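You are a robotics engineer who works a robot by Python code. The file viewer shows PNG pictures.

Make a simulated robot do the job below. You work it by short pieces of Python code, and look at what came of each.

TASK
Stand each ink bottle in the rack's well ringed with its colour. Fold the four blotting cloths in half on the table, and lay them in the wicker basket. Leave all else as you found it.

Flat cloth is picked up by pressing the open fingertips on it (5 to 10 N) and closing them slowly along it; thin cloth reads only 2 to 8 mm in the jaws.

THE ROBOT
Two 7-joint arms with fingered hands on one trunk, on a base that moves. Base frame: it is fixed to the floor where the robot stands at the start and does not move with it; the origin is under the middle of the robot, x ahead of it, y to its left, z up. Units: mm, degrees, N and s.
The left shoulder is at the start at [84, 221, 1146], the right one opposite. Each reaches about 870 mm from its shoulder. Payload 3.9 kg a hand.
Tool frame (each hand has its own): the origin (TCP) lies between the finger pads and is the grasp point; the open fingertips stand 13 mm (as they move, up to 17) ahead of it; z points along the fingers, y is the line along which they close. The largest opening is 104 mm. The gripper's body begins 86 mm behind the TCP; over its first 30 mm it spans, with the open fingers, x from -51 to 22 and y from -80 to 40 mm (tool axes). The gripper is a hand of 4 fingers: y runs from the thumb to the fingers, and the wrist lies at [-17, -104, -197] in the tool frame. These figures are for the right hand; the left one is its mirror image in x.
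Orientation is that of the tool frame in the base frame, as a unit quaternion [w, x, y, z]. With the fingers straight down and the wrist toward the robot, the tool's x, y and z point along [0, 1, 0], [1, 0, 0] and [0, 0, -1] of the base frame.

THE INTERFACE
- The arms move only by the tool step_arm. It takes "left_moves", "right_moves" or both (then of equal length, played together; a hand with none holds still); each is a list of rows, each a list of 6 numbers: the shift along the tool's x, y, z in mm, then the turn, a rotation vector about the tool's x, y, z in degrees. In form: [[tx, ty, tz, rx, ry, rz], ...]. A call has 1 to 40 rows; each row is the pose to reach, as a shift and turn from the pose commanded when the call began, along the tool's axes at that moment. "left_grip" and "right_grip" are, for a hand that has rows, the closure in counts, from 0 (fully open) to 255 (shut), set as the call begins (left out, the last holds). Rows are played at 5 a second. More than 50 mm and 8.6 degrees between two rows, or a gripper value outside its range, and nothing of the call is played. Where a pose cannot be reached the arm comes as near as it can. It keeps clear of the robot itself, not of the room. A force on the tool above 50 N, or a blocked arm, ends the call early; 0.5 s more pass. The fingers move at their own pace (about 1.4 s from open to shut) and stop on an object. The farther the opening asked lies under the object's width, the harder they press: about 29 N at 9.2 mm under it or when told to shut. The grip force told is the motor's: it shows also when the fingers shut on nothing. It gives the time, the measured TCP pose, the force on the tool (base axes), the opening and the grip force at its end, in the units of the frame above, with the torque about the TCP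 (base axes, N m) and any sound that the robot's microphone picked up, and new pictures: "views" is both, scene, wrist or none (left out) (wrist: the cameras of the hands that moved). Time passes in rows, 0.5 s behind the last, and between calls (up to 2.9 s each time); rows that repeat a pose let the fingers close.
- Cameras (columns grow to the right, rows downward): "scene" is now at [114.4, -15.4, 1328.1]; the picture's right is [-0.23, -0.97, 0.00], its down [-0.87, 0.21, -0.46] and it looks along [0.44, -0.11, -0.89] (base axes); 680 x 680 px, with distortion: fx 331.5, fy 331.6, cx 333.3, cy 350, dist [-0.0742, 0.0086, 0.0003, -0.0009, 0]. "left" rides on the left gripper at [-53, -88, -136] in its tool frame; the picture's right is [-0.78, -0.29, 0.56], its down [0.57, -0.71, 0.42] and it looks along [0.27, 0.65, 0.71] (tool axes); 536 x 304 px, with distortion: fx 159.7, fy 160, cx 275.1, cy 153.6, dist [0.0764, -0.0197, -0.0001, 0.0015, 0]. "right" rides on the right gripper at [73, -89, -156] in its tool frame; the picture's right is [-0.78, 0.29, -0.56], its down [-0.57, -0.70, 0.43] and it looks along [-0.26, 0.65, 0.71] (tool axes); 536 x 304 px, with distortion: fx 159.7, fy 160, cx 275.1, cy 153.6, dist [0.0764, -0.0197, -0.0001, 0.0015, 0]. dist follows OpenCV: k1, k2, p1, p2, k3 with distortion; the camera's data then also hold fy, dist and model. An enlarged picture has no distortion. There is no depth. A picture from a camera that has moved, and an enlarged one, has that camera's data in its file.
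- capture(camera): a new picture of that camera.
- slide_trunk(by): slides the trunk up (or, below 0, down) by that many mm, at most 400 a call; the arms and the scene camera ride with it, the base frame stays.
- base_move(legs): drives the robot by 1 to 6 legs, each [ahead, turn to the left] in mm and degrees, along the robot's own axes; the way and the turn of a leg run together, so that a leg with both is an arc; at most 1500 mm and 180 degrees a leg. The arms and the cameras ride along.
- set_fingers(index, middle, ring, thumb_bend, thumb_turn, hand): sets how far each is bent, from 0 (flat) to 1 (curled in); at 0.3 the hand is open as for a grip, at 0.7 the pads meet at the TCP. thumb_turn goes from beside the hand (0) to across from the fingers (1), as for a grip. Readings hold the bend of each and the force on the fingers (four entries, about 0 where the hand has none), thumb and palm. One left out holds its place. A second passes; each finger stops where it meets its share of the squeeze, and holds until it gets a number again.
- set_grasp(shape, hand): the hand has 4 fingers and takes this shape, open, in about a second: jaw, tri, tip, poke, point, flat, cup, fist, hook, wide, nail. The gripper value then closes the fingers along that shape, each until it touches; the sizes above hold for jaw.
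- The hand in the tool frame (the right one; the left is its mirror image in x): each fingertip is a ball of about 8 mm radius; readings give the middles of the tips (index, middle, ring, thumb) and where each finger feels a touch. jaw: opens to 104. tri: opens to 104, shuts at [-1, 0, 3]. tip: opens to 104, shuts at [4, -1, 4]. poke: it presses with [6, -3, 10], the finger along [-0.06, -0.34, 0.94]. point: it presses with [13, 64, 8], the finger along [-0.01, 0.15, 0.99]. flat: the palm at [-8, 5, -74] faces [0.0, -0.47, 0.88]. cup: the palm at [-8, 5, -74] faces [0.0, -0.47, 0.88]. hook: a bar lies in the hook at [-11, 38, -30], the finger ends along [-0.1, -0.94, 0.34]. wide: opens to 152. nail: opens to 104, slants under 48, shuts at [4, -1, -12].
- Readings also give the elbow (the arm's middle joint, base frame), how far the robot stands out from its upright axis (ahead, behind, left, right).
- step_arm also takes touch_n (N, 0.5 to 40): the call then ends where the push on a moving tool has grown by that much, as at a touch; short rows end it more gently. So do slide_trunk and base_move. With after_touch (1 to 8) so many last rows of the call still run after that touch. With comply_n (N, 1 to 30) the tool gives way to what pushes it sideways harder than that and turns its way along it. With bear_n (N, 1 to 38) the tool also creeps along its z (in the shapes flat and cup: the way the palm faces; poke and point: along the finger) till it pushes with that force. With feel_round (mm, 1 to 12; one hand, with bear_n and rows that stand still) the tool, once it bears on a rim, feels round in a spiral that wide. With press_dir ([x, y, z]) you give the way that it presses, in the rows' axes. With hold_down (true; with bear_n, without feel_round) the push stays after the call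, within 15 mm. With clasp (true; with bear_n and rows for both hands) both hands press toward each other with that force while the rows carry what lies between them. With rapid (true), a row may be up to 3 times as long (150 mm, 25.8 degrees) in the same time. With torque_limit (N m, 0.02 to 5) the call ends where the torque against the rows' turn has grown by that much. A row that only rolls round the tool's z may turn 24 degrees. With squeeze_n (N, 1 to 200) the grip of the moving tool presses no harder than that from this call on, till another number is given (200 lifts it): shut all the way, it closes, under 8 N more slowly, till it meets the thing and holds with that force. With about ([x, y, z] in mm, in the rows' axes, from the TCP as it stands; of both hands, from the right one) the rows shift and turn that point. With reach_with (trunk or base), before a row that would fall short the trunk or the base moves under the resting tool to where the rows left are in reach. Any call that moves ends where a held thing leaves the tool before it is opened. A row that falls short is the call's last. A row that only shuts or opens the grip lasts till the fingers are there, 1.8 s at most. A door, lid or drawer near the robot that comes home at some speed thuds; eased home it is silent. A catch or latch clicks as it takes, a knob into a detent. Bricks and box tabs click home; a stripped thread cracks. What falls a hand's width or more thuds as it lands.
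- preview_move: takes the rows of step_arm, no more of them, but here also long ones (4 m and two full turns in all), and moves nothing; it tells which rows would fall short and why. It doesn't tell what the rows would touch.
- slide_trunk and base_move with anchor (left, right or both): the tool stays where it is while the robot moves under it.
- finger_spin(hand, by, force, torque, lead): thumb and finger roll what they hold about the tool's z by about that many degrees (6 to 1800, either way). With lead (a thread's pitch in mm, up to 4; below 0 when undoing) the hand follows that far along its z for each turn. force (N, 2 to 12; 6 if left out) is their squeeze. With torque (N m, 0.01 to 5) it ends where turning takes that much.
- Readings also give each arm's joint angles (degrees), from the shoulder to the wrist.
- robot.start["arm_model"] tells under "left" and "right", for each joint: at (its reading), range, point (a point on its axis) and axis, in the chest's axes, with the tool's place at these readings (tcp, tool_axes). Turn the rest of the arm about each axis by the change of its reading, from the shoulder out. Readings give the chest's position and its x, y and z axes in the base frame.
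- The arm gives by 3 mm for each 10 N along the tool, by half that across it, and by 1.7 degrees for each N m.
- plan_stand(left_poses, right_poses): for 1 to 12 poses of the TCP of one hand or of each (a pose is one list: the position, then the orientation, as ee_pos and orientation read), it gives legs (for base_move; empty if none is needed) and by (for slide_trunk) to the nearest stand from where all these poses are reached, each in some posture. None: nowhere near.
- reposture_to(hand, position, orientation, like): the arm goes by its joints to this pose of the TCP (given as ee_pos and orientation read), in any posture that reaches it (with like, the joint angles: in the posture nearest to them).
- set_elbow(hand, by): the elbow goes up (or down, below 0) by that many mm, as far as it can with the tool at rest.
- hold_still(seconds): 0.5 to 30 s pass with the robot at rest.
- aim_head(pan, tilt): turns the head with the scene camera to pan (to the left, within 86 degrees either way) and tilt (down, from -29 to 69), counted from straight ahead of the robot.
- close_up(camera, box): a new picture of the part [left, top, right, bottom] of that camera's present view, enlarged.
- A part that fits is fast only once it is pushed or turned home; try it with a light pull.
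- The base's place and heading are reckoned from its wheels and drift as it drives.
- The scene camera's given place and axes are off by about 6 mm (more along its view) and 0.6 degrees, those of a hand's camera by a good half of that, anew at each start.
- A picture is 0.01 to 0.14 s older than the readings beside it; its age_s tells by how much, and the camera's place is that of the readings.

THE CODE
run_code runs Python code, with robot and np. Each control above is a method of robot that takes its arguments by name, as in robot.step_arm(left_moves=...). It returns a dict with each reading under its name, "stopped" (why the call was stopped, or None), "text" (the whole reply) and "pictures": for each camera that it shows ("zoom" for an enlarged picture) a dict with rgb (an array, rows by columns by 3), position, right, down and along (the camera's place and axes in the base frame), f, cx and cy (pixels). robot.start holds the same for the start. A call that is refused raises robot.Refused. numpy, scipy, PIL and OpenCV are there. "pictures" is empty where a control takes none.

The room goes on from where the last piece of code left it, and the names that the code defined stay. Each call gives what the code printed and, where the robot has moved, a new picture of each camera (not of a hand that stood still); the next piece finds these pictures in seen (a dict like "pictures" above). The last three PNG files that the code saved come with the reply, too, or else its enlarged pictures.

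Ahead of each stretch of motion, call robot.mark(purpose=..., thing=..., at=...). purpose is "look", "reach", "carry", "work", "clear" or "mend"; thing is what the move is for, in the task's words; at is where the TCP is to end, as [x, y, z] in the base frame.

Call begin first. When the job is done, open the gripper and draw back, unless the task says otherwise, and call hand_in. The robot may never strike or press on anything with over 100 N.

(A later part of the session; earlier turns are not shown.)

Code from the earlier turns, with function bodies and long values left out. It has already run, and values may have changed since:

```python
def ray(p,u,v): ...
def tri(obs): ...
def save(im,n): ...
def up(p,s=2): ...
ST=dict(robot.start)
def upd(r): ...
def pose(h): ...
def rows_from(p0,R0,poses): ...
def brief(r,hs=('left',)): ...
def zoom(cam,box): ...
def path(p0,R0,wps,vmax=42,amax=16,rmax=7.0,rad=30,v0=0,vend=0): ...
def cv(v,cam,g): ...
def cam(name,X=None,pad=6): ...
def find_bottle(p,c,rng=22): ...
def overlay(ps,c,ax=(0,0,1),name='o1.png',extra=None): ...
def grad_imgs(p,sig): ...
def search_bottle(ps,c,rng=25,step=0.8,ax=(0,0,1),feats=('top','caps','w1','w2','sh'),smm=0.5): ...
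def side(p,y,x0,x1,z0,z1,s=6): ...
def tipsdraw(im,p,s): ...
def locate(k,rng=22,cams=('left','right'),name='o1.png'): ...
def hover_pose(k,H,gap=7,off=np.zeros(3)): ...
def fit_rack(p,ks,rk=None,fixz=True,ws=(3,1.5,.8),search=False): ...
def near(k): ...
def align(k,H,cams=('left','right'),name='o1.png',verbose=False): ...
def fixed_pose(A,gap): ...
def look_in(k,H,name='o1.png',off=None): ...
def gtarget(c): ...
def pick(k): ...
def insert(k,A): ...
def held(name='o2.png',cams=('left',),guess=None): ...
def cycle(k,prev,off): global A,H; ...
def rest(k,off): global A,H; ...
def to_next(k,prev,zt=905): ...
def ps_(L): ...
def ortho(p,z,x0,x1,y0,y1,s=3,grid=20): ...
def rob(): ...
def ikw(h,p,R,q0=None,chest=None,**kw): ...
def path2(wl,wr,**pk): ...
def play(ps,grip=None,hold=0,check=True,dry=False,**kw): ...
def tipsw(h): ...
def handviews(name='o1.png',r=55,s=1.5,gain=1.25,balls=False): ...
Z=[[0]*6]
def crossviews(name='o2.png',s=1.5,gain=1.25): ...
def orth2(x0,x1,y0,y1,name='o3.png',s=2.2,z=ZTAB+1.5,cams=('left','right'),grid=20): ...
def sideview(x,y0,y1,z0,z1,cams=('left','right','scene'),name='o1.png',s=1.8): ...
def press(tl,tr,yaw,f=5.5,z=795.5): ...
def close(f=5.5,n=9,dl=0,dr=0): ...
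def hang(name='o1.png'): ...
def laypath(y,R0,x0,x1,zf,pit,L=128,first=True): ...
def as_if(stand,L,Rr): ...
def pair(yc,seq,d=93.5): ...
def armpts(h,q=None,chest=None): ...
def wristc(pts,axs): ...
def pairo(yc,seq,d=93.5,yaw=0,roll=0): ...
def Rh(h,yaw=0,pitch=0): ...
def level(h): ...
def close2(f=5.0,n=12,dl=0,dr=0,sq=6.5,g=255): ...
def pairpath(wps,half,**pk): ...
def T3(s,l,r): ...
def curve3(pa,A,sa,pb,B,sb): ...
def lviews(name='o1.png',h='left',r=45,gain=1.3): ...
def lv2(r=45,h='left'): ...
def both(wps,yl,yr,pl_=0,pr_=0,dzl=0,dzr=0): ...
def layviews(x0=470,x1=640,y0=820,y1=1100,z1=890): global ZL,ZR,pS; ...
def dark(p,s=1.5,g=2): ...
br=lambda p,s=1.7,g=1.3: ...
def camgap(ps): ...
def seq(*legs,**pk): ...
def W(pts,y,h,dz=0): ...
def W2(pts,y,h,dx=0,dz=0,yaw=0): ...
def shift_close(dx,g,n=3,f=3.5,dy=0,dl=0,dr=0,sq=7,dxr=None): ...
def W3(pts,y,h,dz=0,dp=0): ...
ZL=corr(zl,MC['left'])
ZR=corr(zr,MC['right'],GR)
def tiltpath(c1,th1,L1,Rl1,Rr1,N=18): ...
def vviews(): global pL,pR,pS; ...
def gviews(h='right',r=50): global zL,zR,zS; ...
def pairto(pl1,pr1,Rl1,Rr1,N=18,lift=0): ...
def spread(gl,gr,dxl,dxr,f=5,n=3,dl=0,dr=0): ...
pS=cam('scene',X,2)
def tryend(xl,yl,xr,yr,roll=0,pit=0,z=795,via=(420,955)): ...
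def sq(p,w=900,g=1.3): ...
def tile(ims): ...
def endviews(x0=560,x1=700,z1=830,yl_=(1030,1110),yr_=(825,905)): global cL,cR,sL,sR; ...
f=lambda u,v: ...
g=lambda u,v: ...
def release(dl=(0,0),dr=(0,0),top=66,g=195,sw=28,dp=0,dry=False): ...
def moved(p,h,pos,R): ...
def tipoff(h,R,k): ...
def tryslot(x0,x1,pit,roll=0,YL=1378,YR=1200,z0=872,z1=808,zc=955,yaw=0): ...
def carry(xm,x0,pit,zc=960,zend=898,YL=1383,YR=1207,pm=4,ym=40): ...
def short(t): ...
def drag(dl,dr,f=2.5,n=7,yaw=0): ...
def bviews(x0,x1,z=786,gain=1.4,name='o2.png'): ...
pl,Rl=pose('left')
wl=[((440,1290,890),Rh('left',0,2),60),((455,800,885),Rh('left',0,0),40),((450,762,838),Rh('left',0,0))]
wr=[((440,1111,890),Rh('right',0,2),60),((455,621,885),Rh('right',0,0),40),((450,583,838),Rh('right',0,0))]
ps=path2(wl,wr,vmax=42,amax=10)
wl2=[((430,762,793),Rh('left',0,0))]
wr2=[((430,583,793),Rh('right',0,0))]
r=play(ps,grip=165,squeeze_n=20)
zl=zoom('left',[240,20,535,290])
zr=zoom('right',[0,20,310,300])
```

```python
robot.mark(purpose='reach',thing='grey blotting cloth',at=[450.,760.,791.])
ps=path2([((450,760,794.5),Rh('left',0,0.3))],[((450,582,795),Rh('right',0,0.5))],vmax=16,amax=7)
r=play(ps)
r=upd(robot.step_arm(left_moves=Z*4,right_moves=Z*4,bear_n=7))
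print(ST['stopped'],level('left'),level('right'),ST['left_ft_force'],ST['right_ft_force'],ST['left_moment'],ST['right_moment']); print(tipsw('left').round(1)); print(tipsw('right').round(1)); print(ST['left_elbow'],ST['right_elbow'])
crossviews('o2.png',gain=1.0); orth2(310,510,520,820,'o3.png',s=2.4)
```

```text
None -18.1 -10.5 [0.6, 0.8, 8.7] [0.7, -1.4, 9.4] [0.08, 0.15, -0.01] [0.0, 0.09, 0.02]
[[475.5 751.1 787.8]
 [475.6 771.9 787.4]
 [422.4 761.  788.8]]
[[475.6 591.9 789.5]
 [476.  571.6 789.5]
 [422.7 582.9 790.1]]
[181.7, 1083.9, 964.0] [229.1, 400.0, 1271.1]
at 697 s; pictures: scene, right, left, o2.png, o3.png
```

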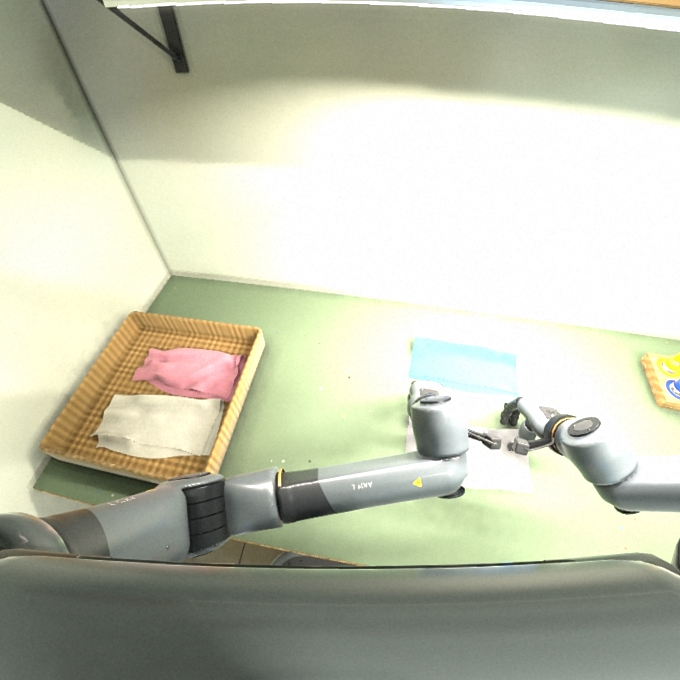

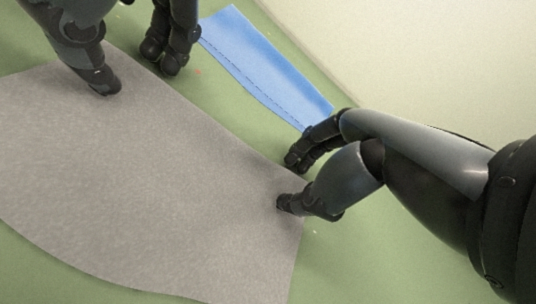

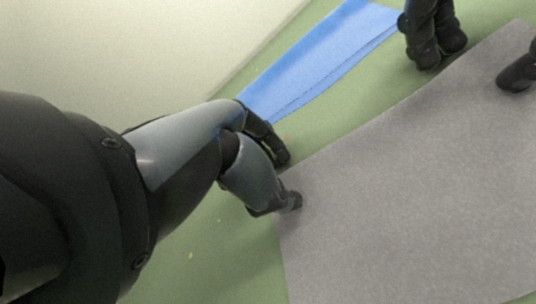

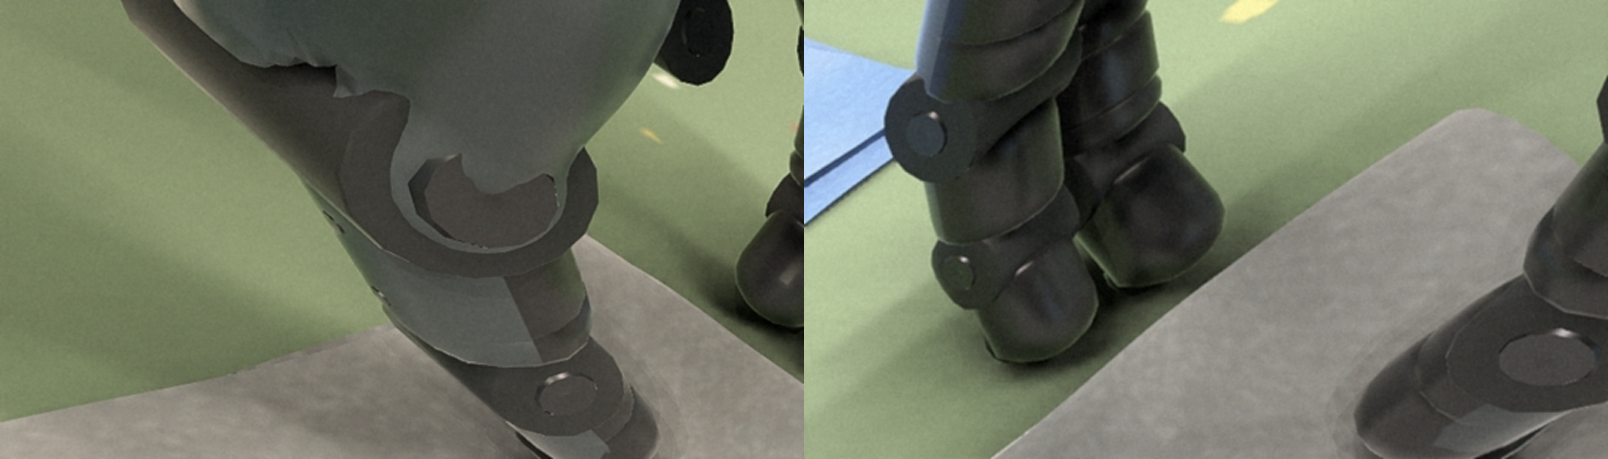

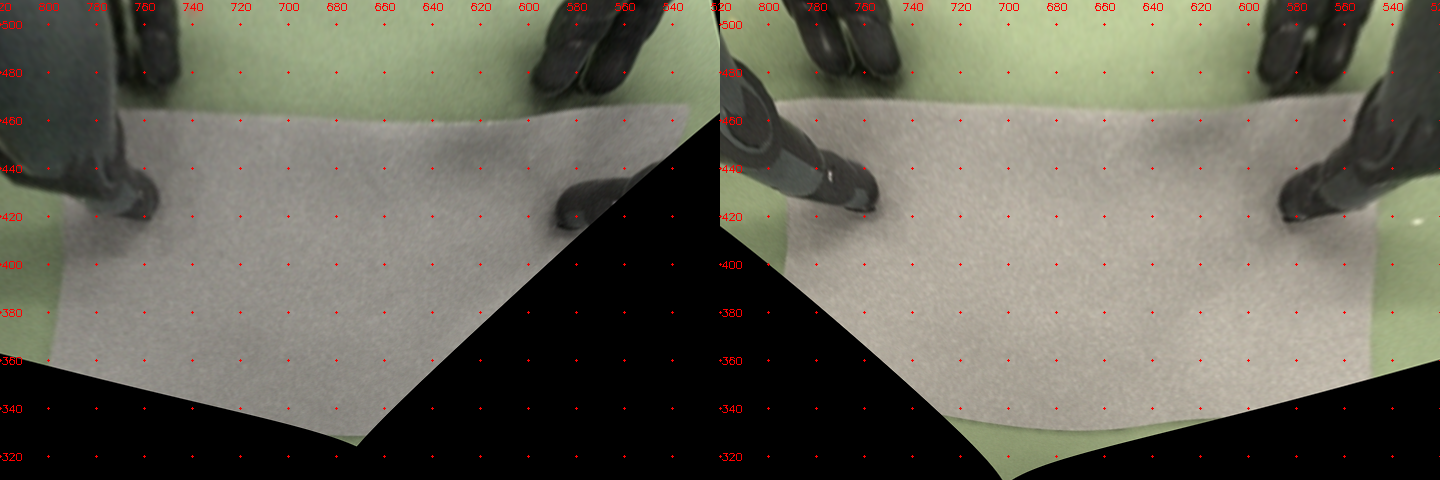

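```python
robot.mark(purpose='reach',thing='grey blotting cloth',at=[432.,760.,791.])
r=shift_close(-9.5,202,n=4,f=7.0,dl=0.2,dr=-0.1,sq=7,dxr=-9.5)
print(ST['stopped'],level('left'),level('right'),ST['left_ft_force'],ST['right_ft_force']); print(tipsw('left').round(1)); print(tipsw('right').round(1))
def pviews(gain=1.0):
    ims=[]
    for c,h in (('right','left'),('left','right')):
        p0,_=pose(h); X=np.array([p0+[a,b,cc] for a in(-42,35) for b in(-42,42) for cc in (-12,14)])
        im=np.clip(up(cam(c,X,0),1.5)*gain,0,255).astype(np.uint8); ims.append(im)
    H=max(i.shape[0] for i in ims); save(np.hstack([np.pad(i,((0,H-i.shape[0]),(0,4),(0,0))) for i in ims]),'o2.png')
pviews(); orth2(310,510,520,820,'o3.png',s=2.4)
```

```text
None -15.8 -27.6 [1.0, -0.5, 3.3] [-0.5, -0.3, 3.4]
[[456.5 751.1 787. ]
 [456.7 771.  787.6]
 [428.2 759.4 789.1]]
[[456.1 589.5 789.1]
 [456.1 571.1 789.6]
 [429.6 581.7 791.8]]
at 699 s; pictures: scene, right, left, o2.png, o3.png
```

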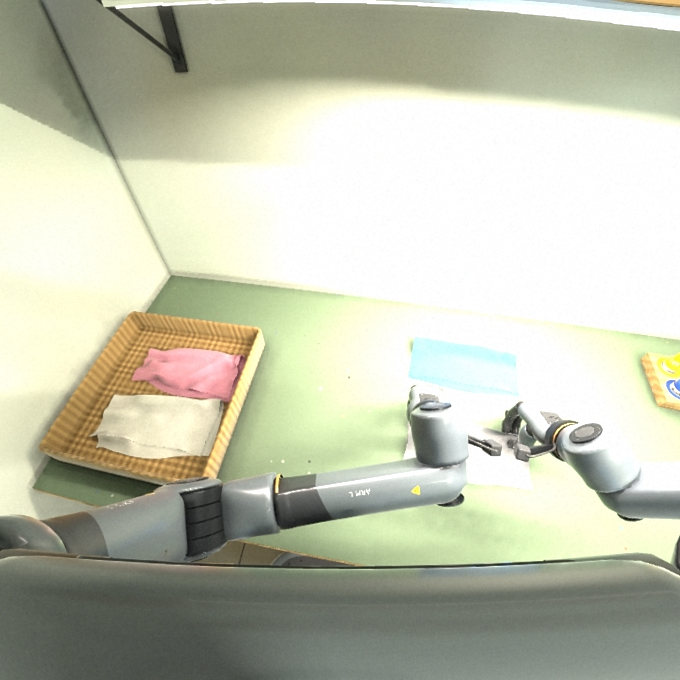

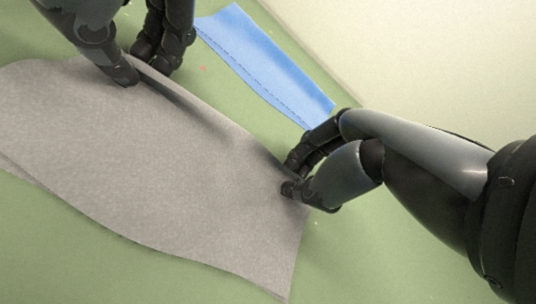

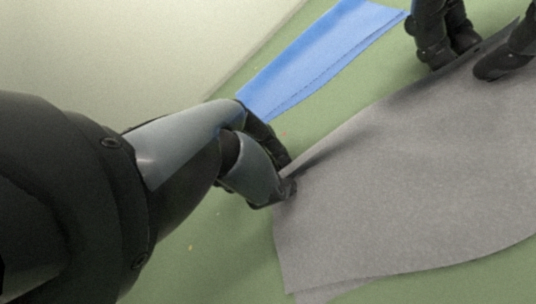

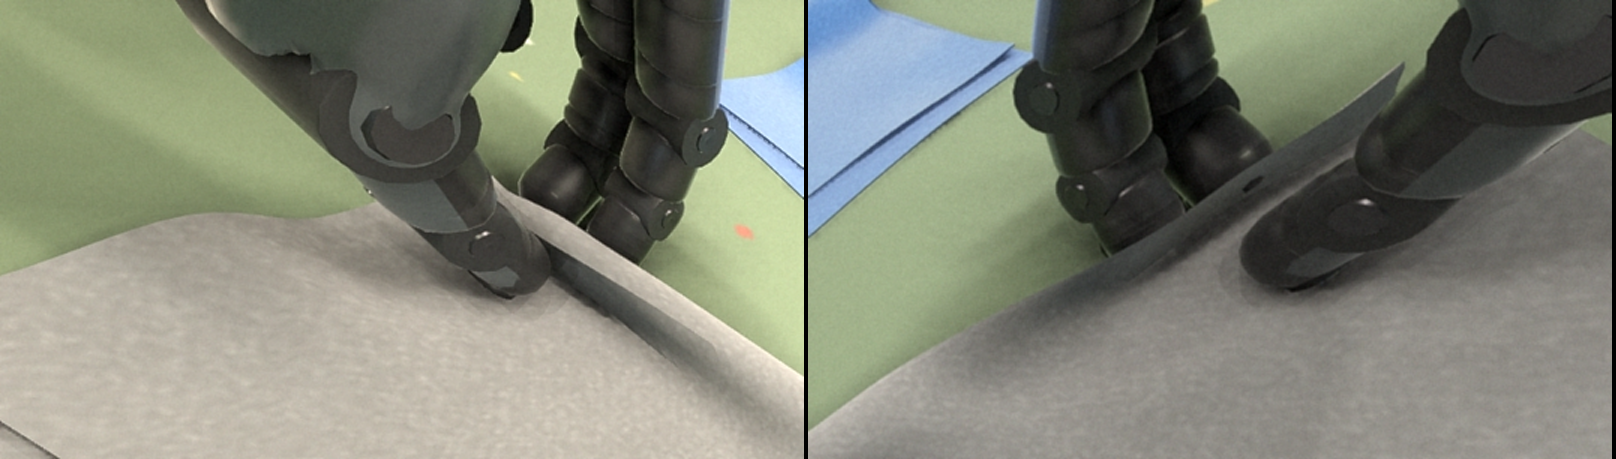

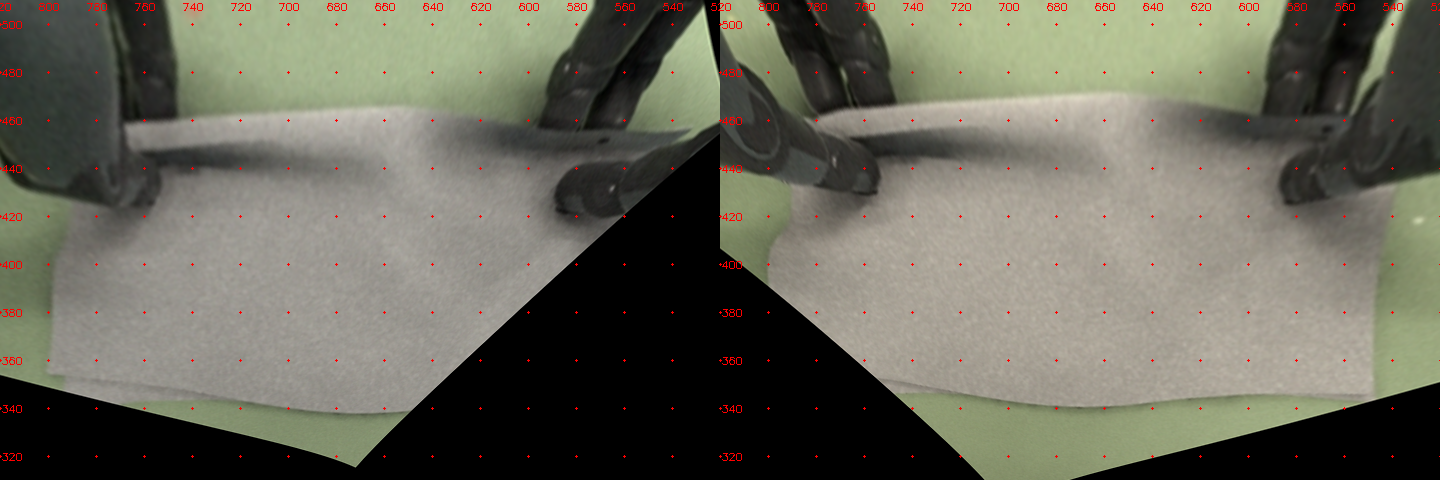

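```python
r=upd(robot.step_arm(left_moves=Z*3,right_moves=Z*3,bear_n=7.5)); print(level('left'),level('right'),ST['left_ft_force'],ST['right_ft_force'])
r=shift_close(-7.5,255,n=4,f=7.0,dl=0,dr=0.3,sq=7,dxr=-6.5)
print(level('left'),level('right'),ST['left_grip_width'],ST['right_grip_width'],ST['left_ft_force'],ST['right_ft_force'])
r=close2(3.0,2,0,0,20)
print(tipsw('left').round(1)); print(tipsw('right').round(1))
pviews(); orth2(310,510,520,820,'o3.png',s=2.4)
```

```text
-6.6 -18.7 [1.3, -0.4, 8.4] [0.6, -0.9, 6.8]
6.1 -14.0 10.5 14.2 [3.3, 0.0, 6.6] [2.1, -0.4, 6.1]
t=702.2 stopped=None
 left: pos [433.3, 759.8, 791.3] q [0.007, 0.708, 0.706, -0.011] F [2.0, 0.2, 4.1] M [-0.04, -0.04, 0.0] w 6.2 gf 20.1
   tips [[-7.2, 11.8, 4.5], [11.2, 8.0, 2.4], [29.2, -5.1, -63.6], [-1.4, -4.0, -0.1]] ff [0.3, 0.1, 0.0, 0.0, 0.0, 0.0] j [23.3, -0.6, -75.1, 88.8, -13.1, -81.7, 74.8]
 right: pos [434.5, 582.2, 792.2] q [-0.014, 0.708, 0.706, 0.005] F [1.6, -0.2, 2.8] M [0.12, 0.01, 0.05] w 7.3 gf 20.1
   tips [[8.1, 11.0, 2.3], [-11.1, 7.4, 2.0], [-29.3, -4.7, -64.2], [1.6, -2.3, -0.1]] ff [2.1, 0.1, 0.0, 0.0, 0.0, 0.0] j [56.8, 101.1, -125.1, 124.6, -27.7, -34.0, 133.6]
  left_mean force: [2.32, 0.05, 5.01]
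  right_mean force: [2.04, -0.1, 3.78]
  right_touch: [[6.3, 10.6, 11.7], None, None, None]
  left joints allow a turn about the tool's z of: [160.0, 0.0]
  right joints allow a turn about the tool's z of: [60.0, -20.0]
[[445.1 752.5 786.9]
 [441.3 770.9 788.6]
 [429.3 758.4 791.5]]
[[445.5 590.3 790. ]
 [441.8 571.1 789.8]
 [432.2 583.8 792.4]]
at 702 s; pictures: scene, right, left, o2.png, o3.png
```

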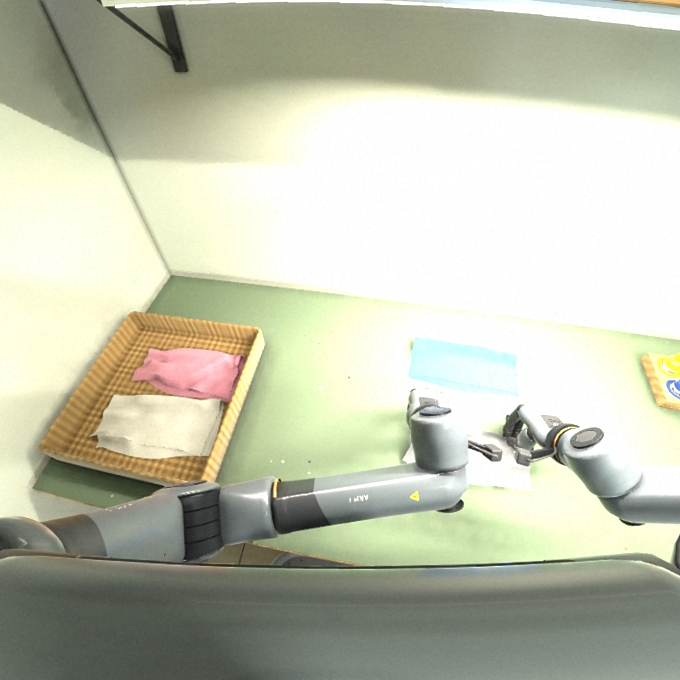

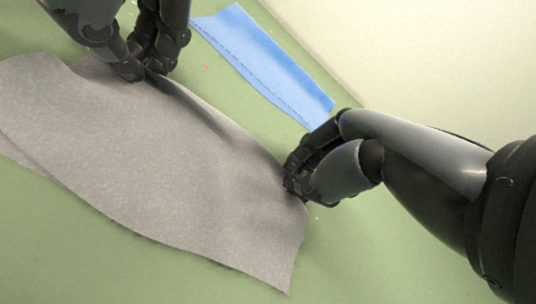

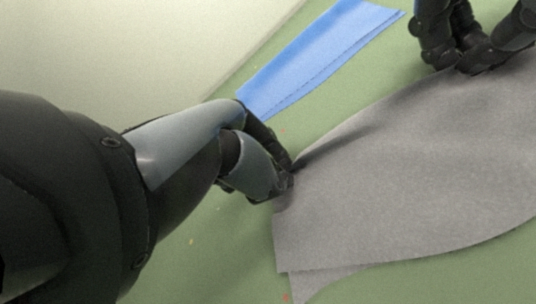

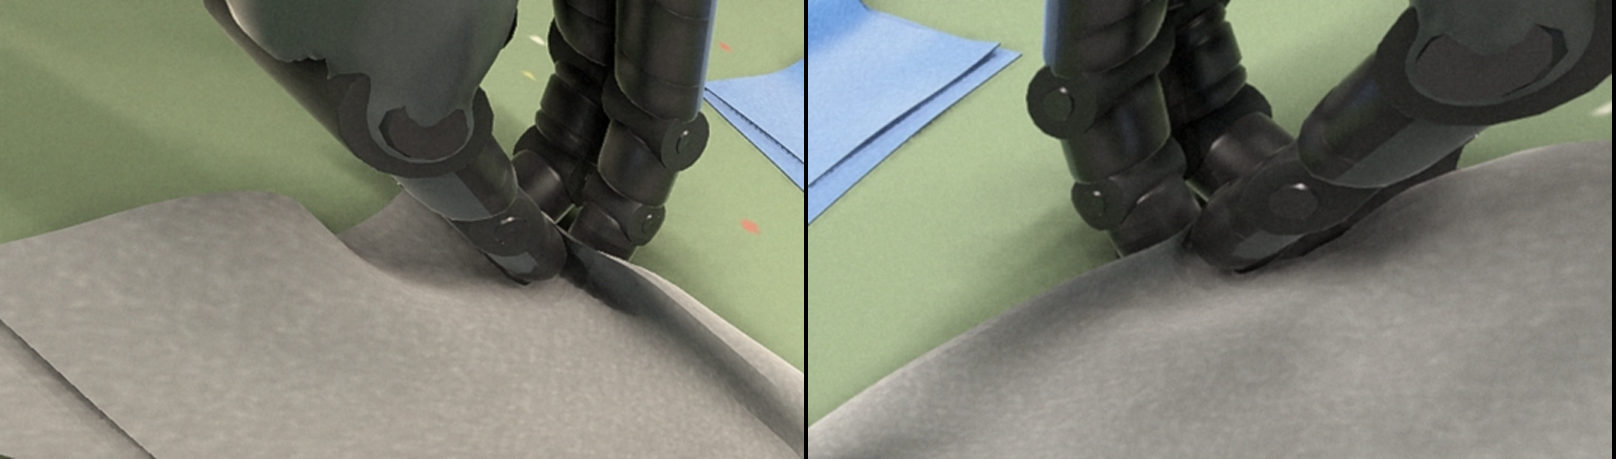

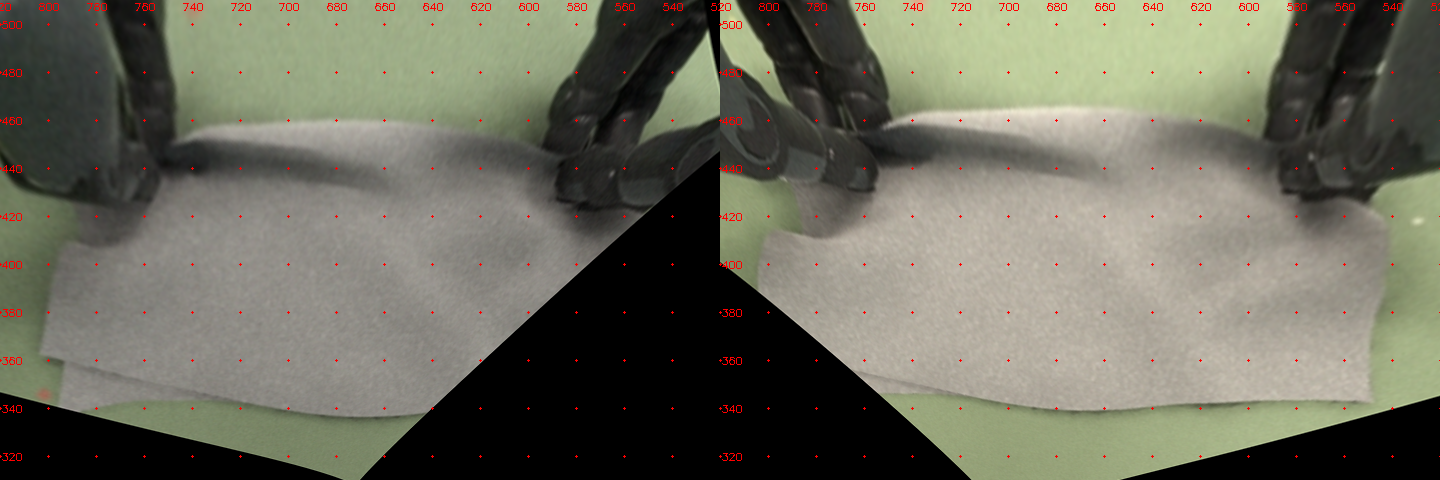

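```python
robot.mark(purpose='carry',thing='grey blotting cloth',at=[425.,759.,925.])
ps=path2([((431,758.5,830),Rh('left',0,1),20),((420,758.5,925),Rh('left',0,2))],[((432,583,830),Rh('right',0,1),20),((420,583,925),Rh('right',0,2))],vmax=13,amax=3)
print(camgap(ps),len(ps['left']),short(play(ps,dry=True)))
r=play(ps,hold=1); brief(r,('left','right')); print(ST['left_elbow'],ST['right_elbow'])
layviews(350,460,520,820,925)
```

```text
60 15 ok
t=706.5 stopped=None
 left: pos [420.4, 758.3, 922.3] q [-0.012, 0.708, 0.706, -0.024] F [0.0, -0.4, 0.0] M [0.06, 0.01, 0.02] w 5.1 gf 20.3
   tips [[-8.0, 10.9, 4.3], [10.7, 7.1, 2.9], [29.2, -5.1, -63.6], [-1.4, -4.8, 0.8]] ff [0.0, 0.1, 0.0, 0.1, 0.0, 0.0] j [36.6, -0.8, -71.7, 105.5, 1.4, -103.4, 74.7]
 right: pos [419.8, 583.2, 923.6] q [-0.026, 0.708, 0.706, -0.006] F [0.4, -0.4, -0.3] M [0.05, 0.04, 0.03] w 3.0 gf 20.2
   tips [[8.5, 10.0, 4.2], [-10.8, 6.9, 2.7], [-29.3, -4.7, -64.2], [1.6, -2.3, -0.1]] ff [0.0, 0.1, 0.0, 0.0, 0.1, 0.1] j [4.7, 135.4, -60.8, 144.0, -16.8, -20.8, 137.0]
  left joints allow a turn about the tool's z of: [210.0, -20.0]
  right joints allow a turn about the tool's z of: [0.0, -20.0]
[231.0, 1087.1, 993.1] [166.0, 451.0, 1410.9]
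at 707 s; pictures: scene, right, left, o3.png, o1.png, o2.png
```

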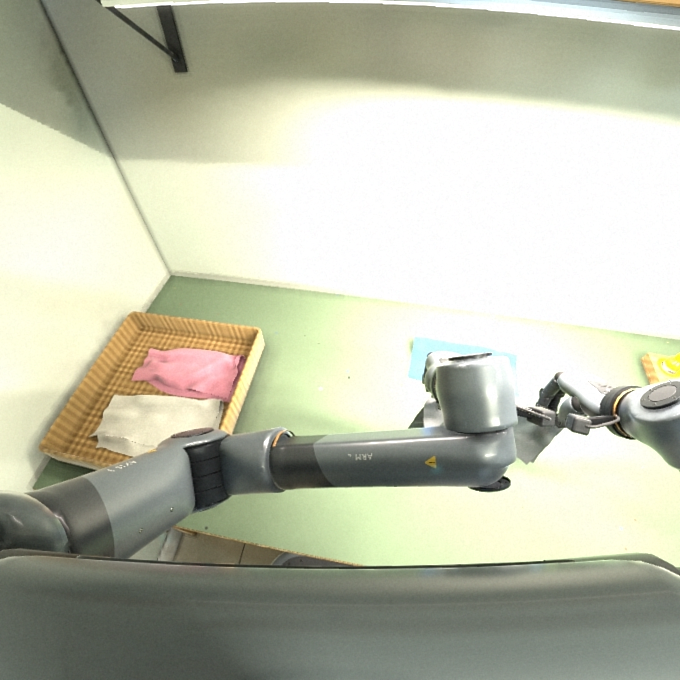

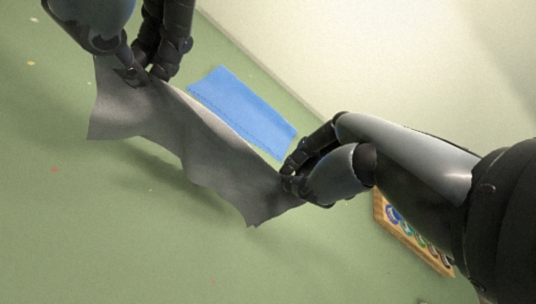

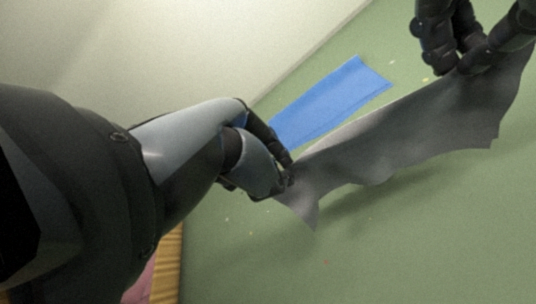

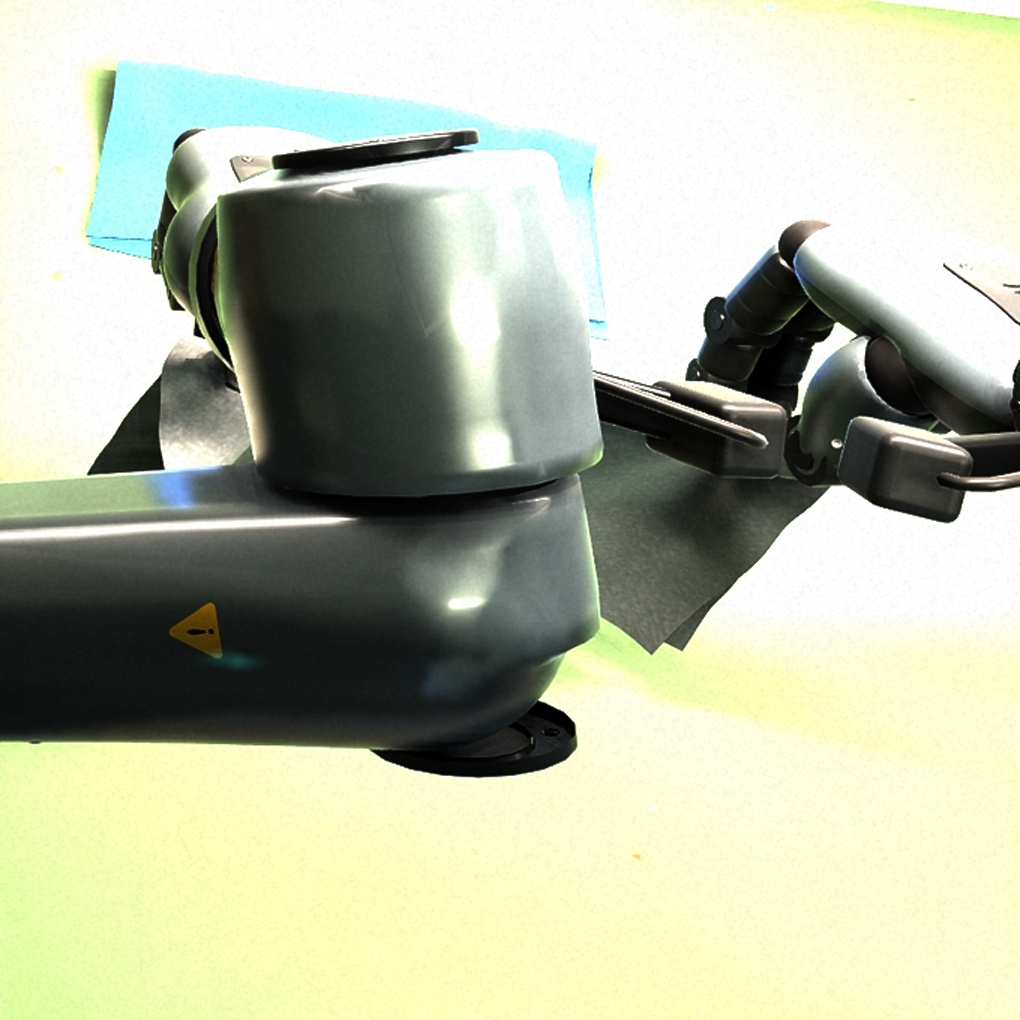

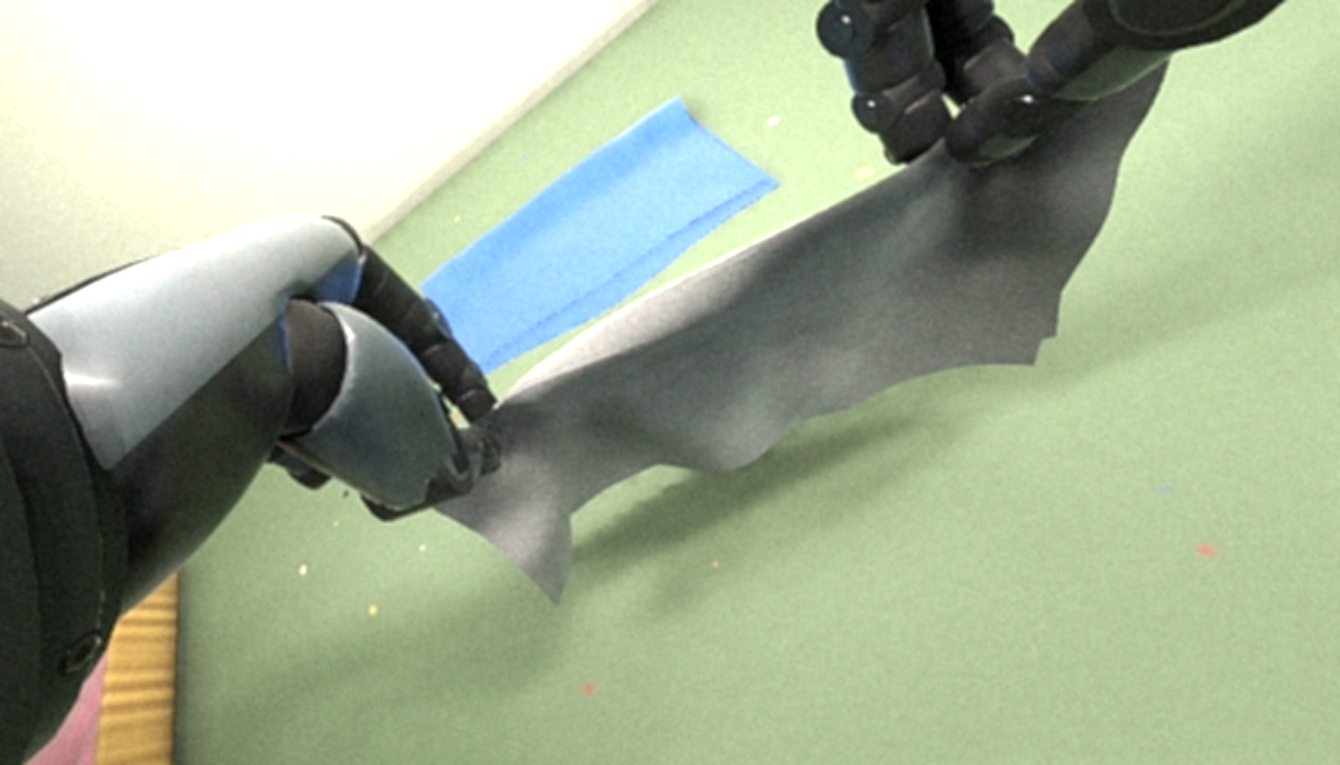

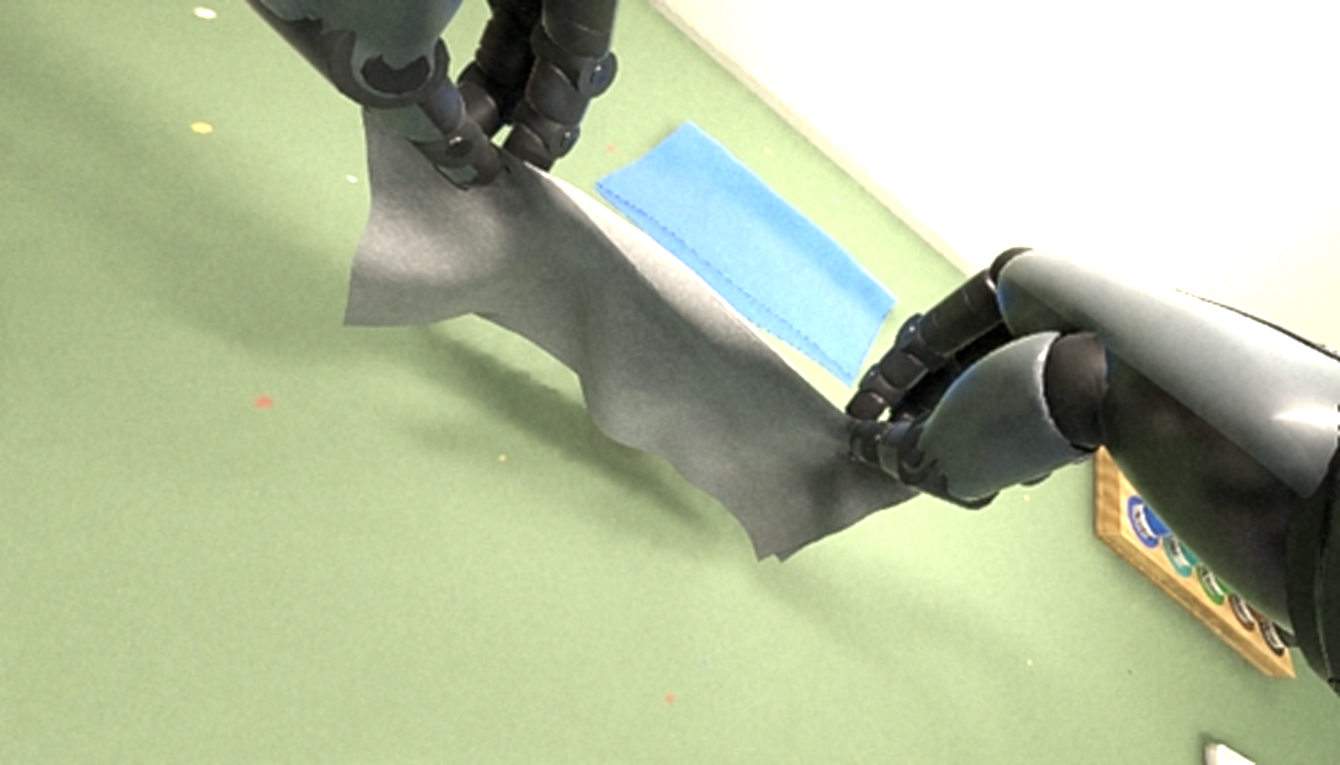

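```python
print('top L',tri([(ZL,*f(556,605)),(ZR,*f(344,324))]))
print('top R',tri([(ZL,*f(1033,365)),(ZR,*f(758,561))]),'bot R',tri([(ZL,*f(1057,336)),(ZR,*f(780,562))]))
print('hem bump',tri([(ZL,*f(735,470)),(ZR,*f(612,438))]))
print('bot left edge (scene) at x=420/440',[ (lambda o,d:(o+d*(x-o[0])/d[0]).round())(*ray(pS,*g(88,472))) for x in (400,420,440)])
YL,YR=1378,1202.5
def carry2(xm,x0,pit,zc=962,zend=905,pm=3):
    pl,_=pose('left'); pr,_=pose('right'); d=YL-YR
    wl=[((xm,pl[1]+150,zc-15),Rh('left',0,pm),80),((xm,YL-260,zc),Rh('left',0,pm),60),((x0,YL-10,zc),Rh('left',0,pit-2),35),((x0,YL,zend),Rh('left',0,pit))]
    wr=[((w[0][0],w[0][1]-d,w[0][2]),Rh('right',0,p))+tuple(w[2:]) for w,p in zip(wl,(pm,pm,pit-2,pit))]
    return wl,wr
for xm in (450,480):
    wl,wr=carry2(xm,432,10); ps=path2(wl,wr,vmax=30,amax=4.5); print(xm,len(ps['left']),camgap(ps),short(play(ps,dry=True)))
```

```text
top L (array([378.96, 782.49, 830.38]), [2.1, 2.1])
top R (array([382.55, 564.41, 799.33]), [2.2, 2.2]) bot R (array([387.01, 552.9 , 803.68]), [2.1, 2.1])
hem bump (array([410.88, 674.81, 764.98]), [3.7, 3.7])
bot left edge (scene) at x=420/440 [array([400., 802., 848.]), array([420., 795., 804.]), array([440., 788., 760.])]
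450 29 60 right hand would fall short: row 5, 6, 7, 8, 9, 10, 11, 12, 13, 14, 15, 16, 17, 18, 19, 20, 21, 22, 23, 24, 25, 26, 27, 28, 29 (row 5: joint
480 29 60 right hand would fall short: row 7, 8, 9, 10, 11, 12, 13, 14, 15, 16, 17, 18, 19, 20, 21, 22, 23, 24, 25, 26, 27, 28, 29 (row 7: joint 2, 4
at 707 s; pictures: scene
```

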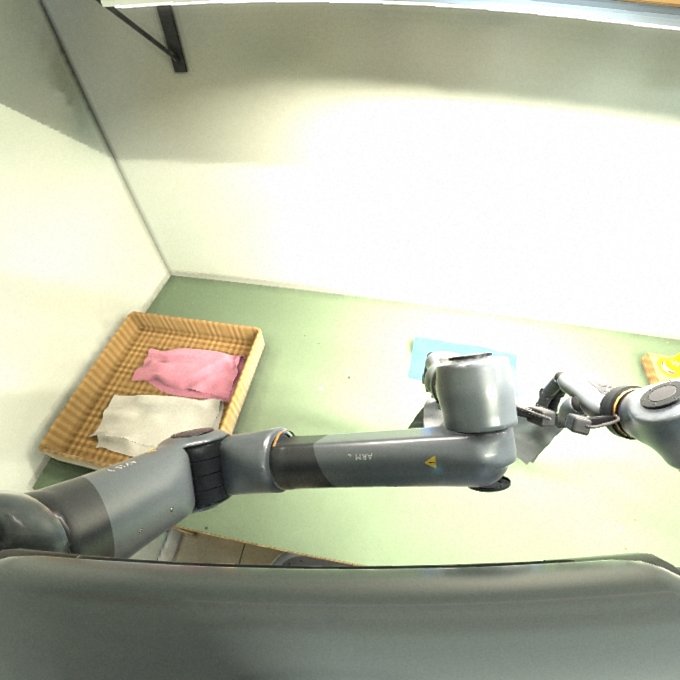

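```python
robot.mark(purpose='carry',thing='grey blotting cloth',at=[420.,583.,924.])
r=upd(robot.set_elbow(hand='right',by=-330)); print(r['stopped'],ST['right_elbow'],ST['right_joint angles'],ST['right_ee_pos'],ST['left_ee_pos'],ST['right_fingertips'],ST['clock'])
for xm in (450,480):
    wl,wr=carry2(xm,432,10,zc=972); ps=path2(wl,wr,vmax=30,amax=4.5); print(xm,len(ps['left']),camgap(ps),short(play(ps,dry=True)))
layviews(350,460,520,820,925)
```

```text
None [165.2, 449.9, 1410.8] [4.8, 135.4, -60.8, 144.0, -16.8, -20.8, 136.9] [419.9, 583.2, 923.5] [420.5, 758.4, 922.0] [[8.5, 10.0, 4.2], [-10.8, 6.9, 2.7], [-29.3, -4.7, -64.2], [1.6, -2.3, -0.1]] 707.4
450 29 60 right hand would fall short: row 5, 6, 7, 8, 9, 10, 11, 12, 13, 14, 15, 16, 17, 18, 19, 20, 21, 22, 23, 24, 25, 26, 27, 28, 29 (row 5: joint
480 30 60 right hand would fall short: row 6, 7, 8, 9, 10, 11, 12, 13, 14, 15, 16, 17, 18, 19, 20, 21, 22, 23, 24, 25, 26, 27, 28, 29, 30 (row 6: join
at 707 s; pictures: scene, o3.png, o1.png, o2.png
```

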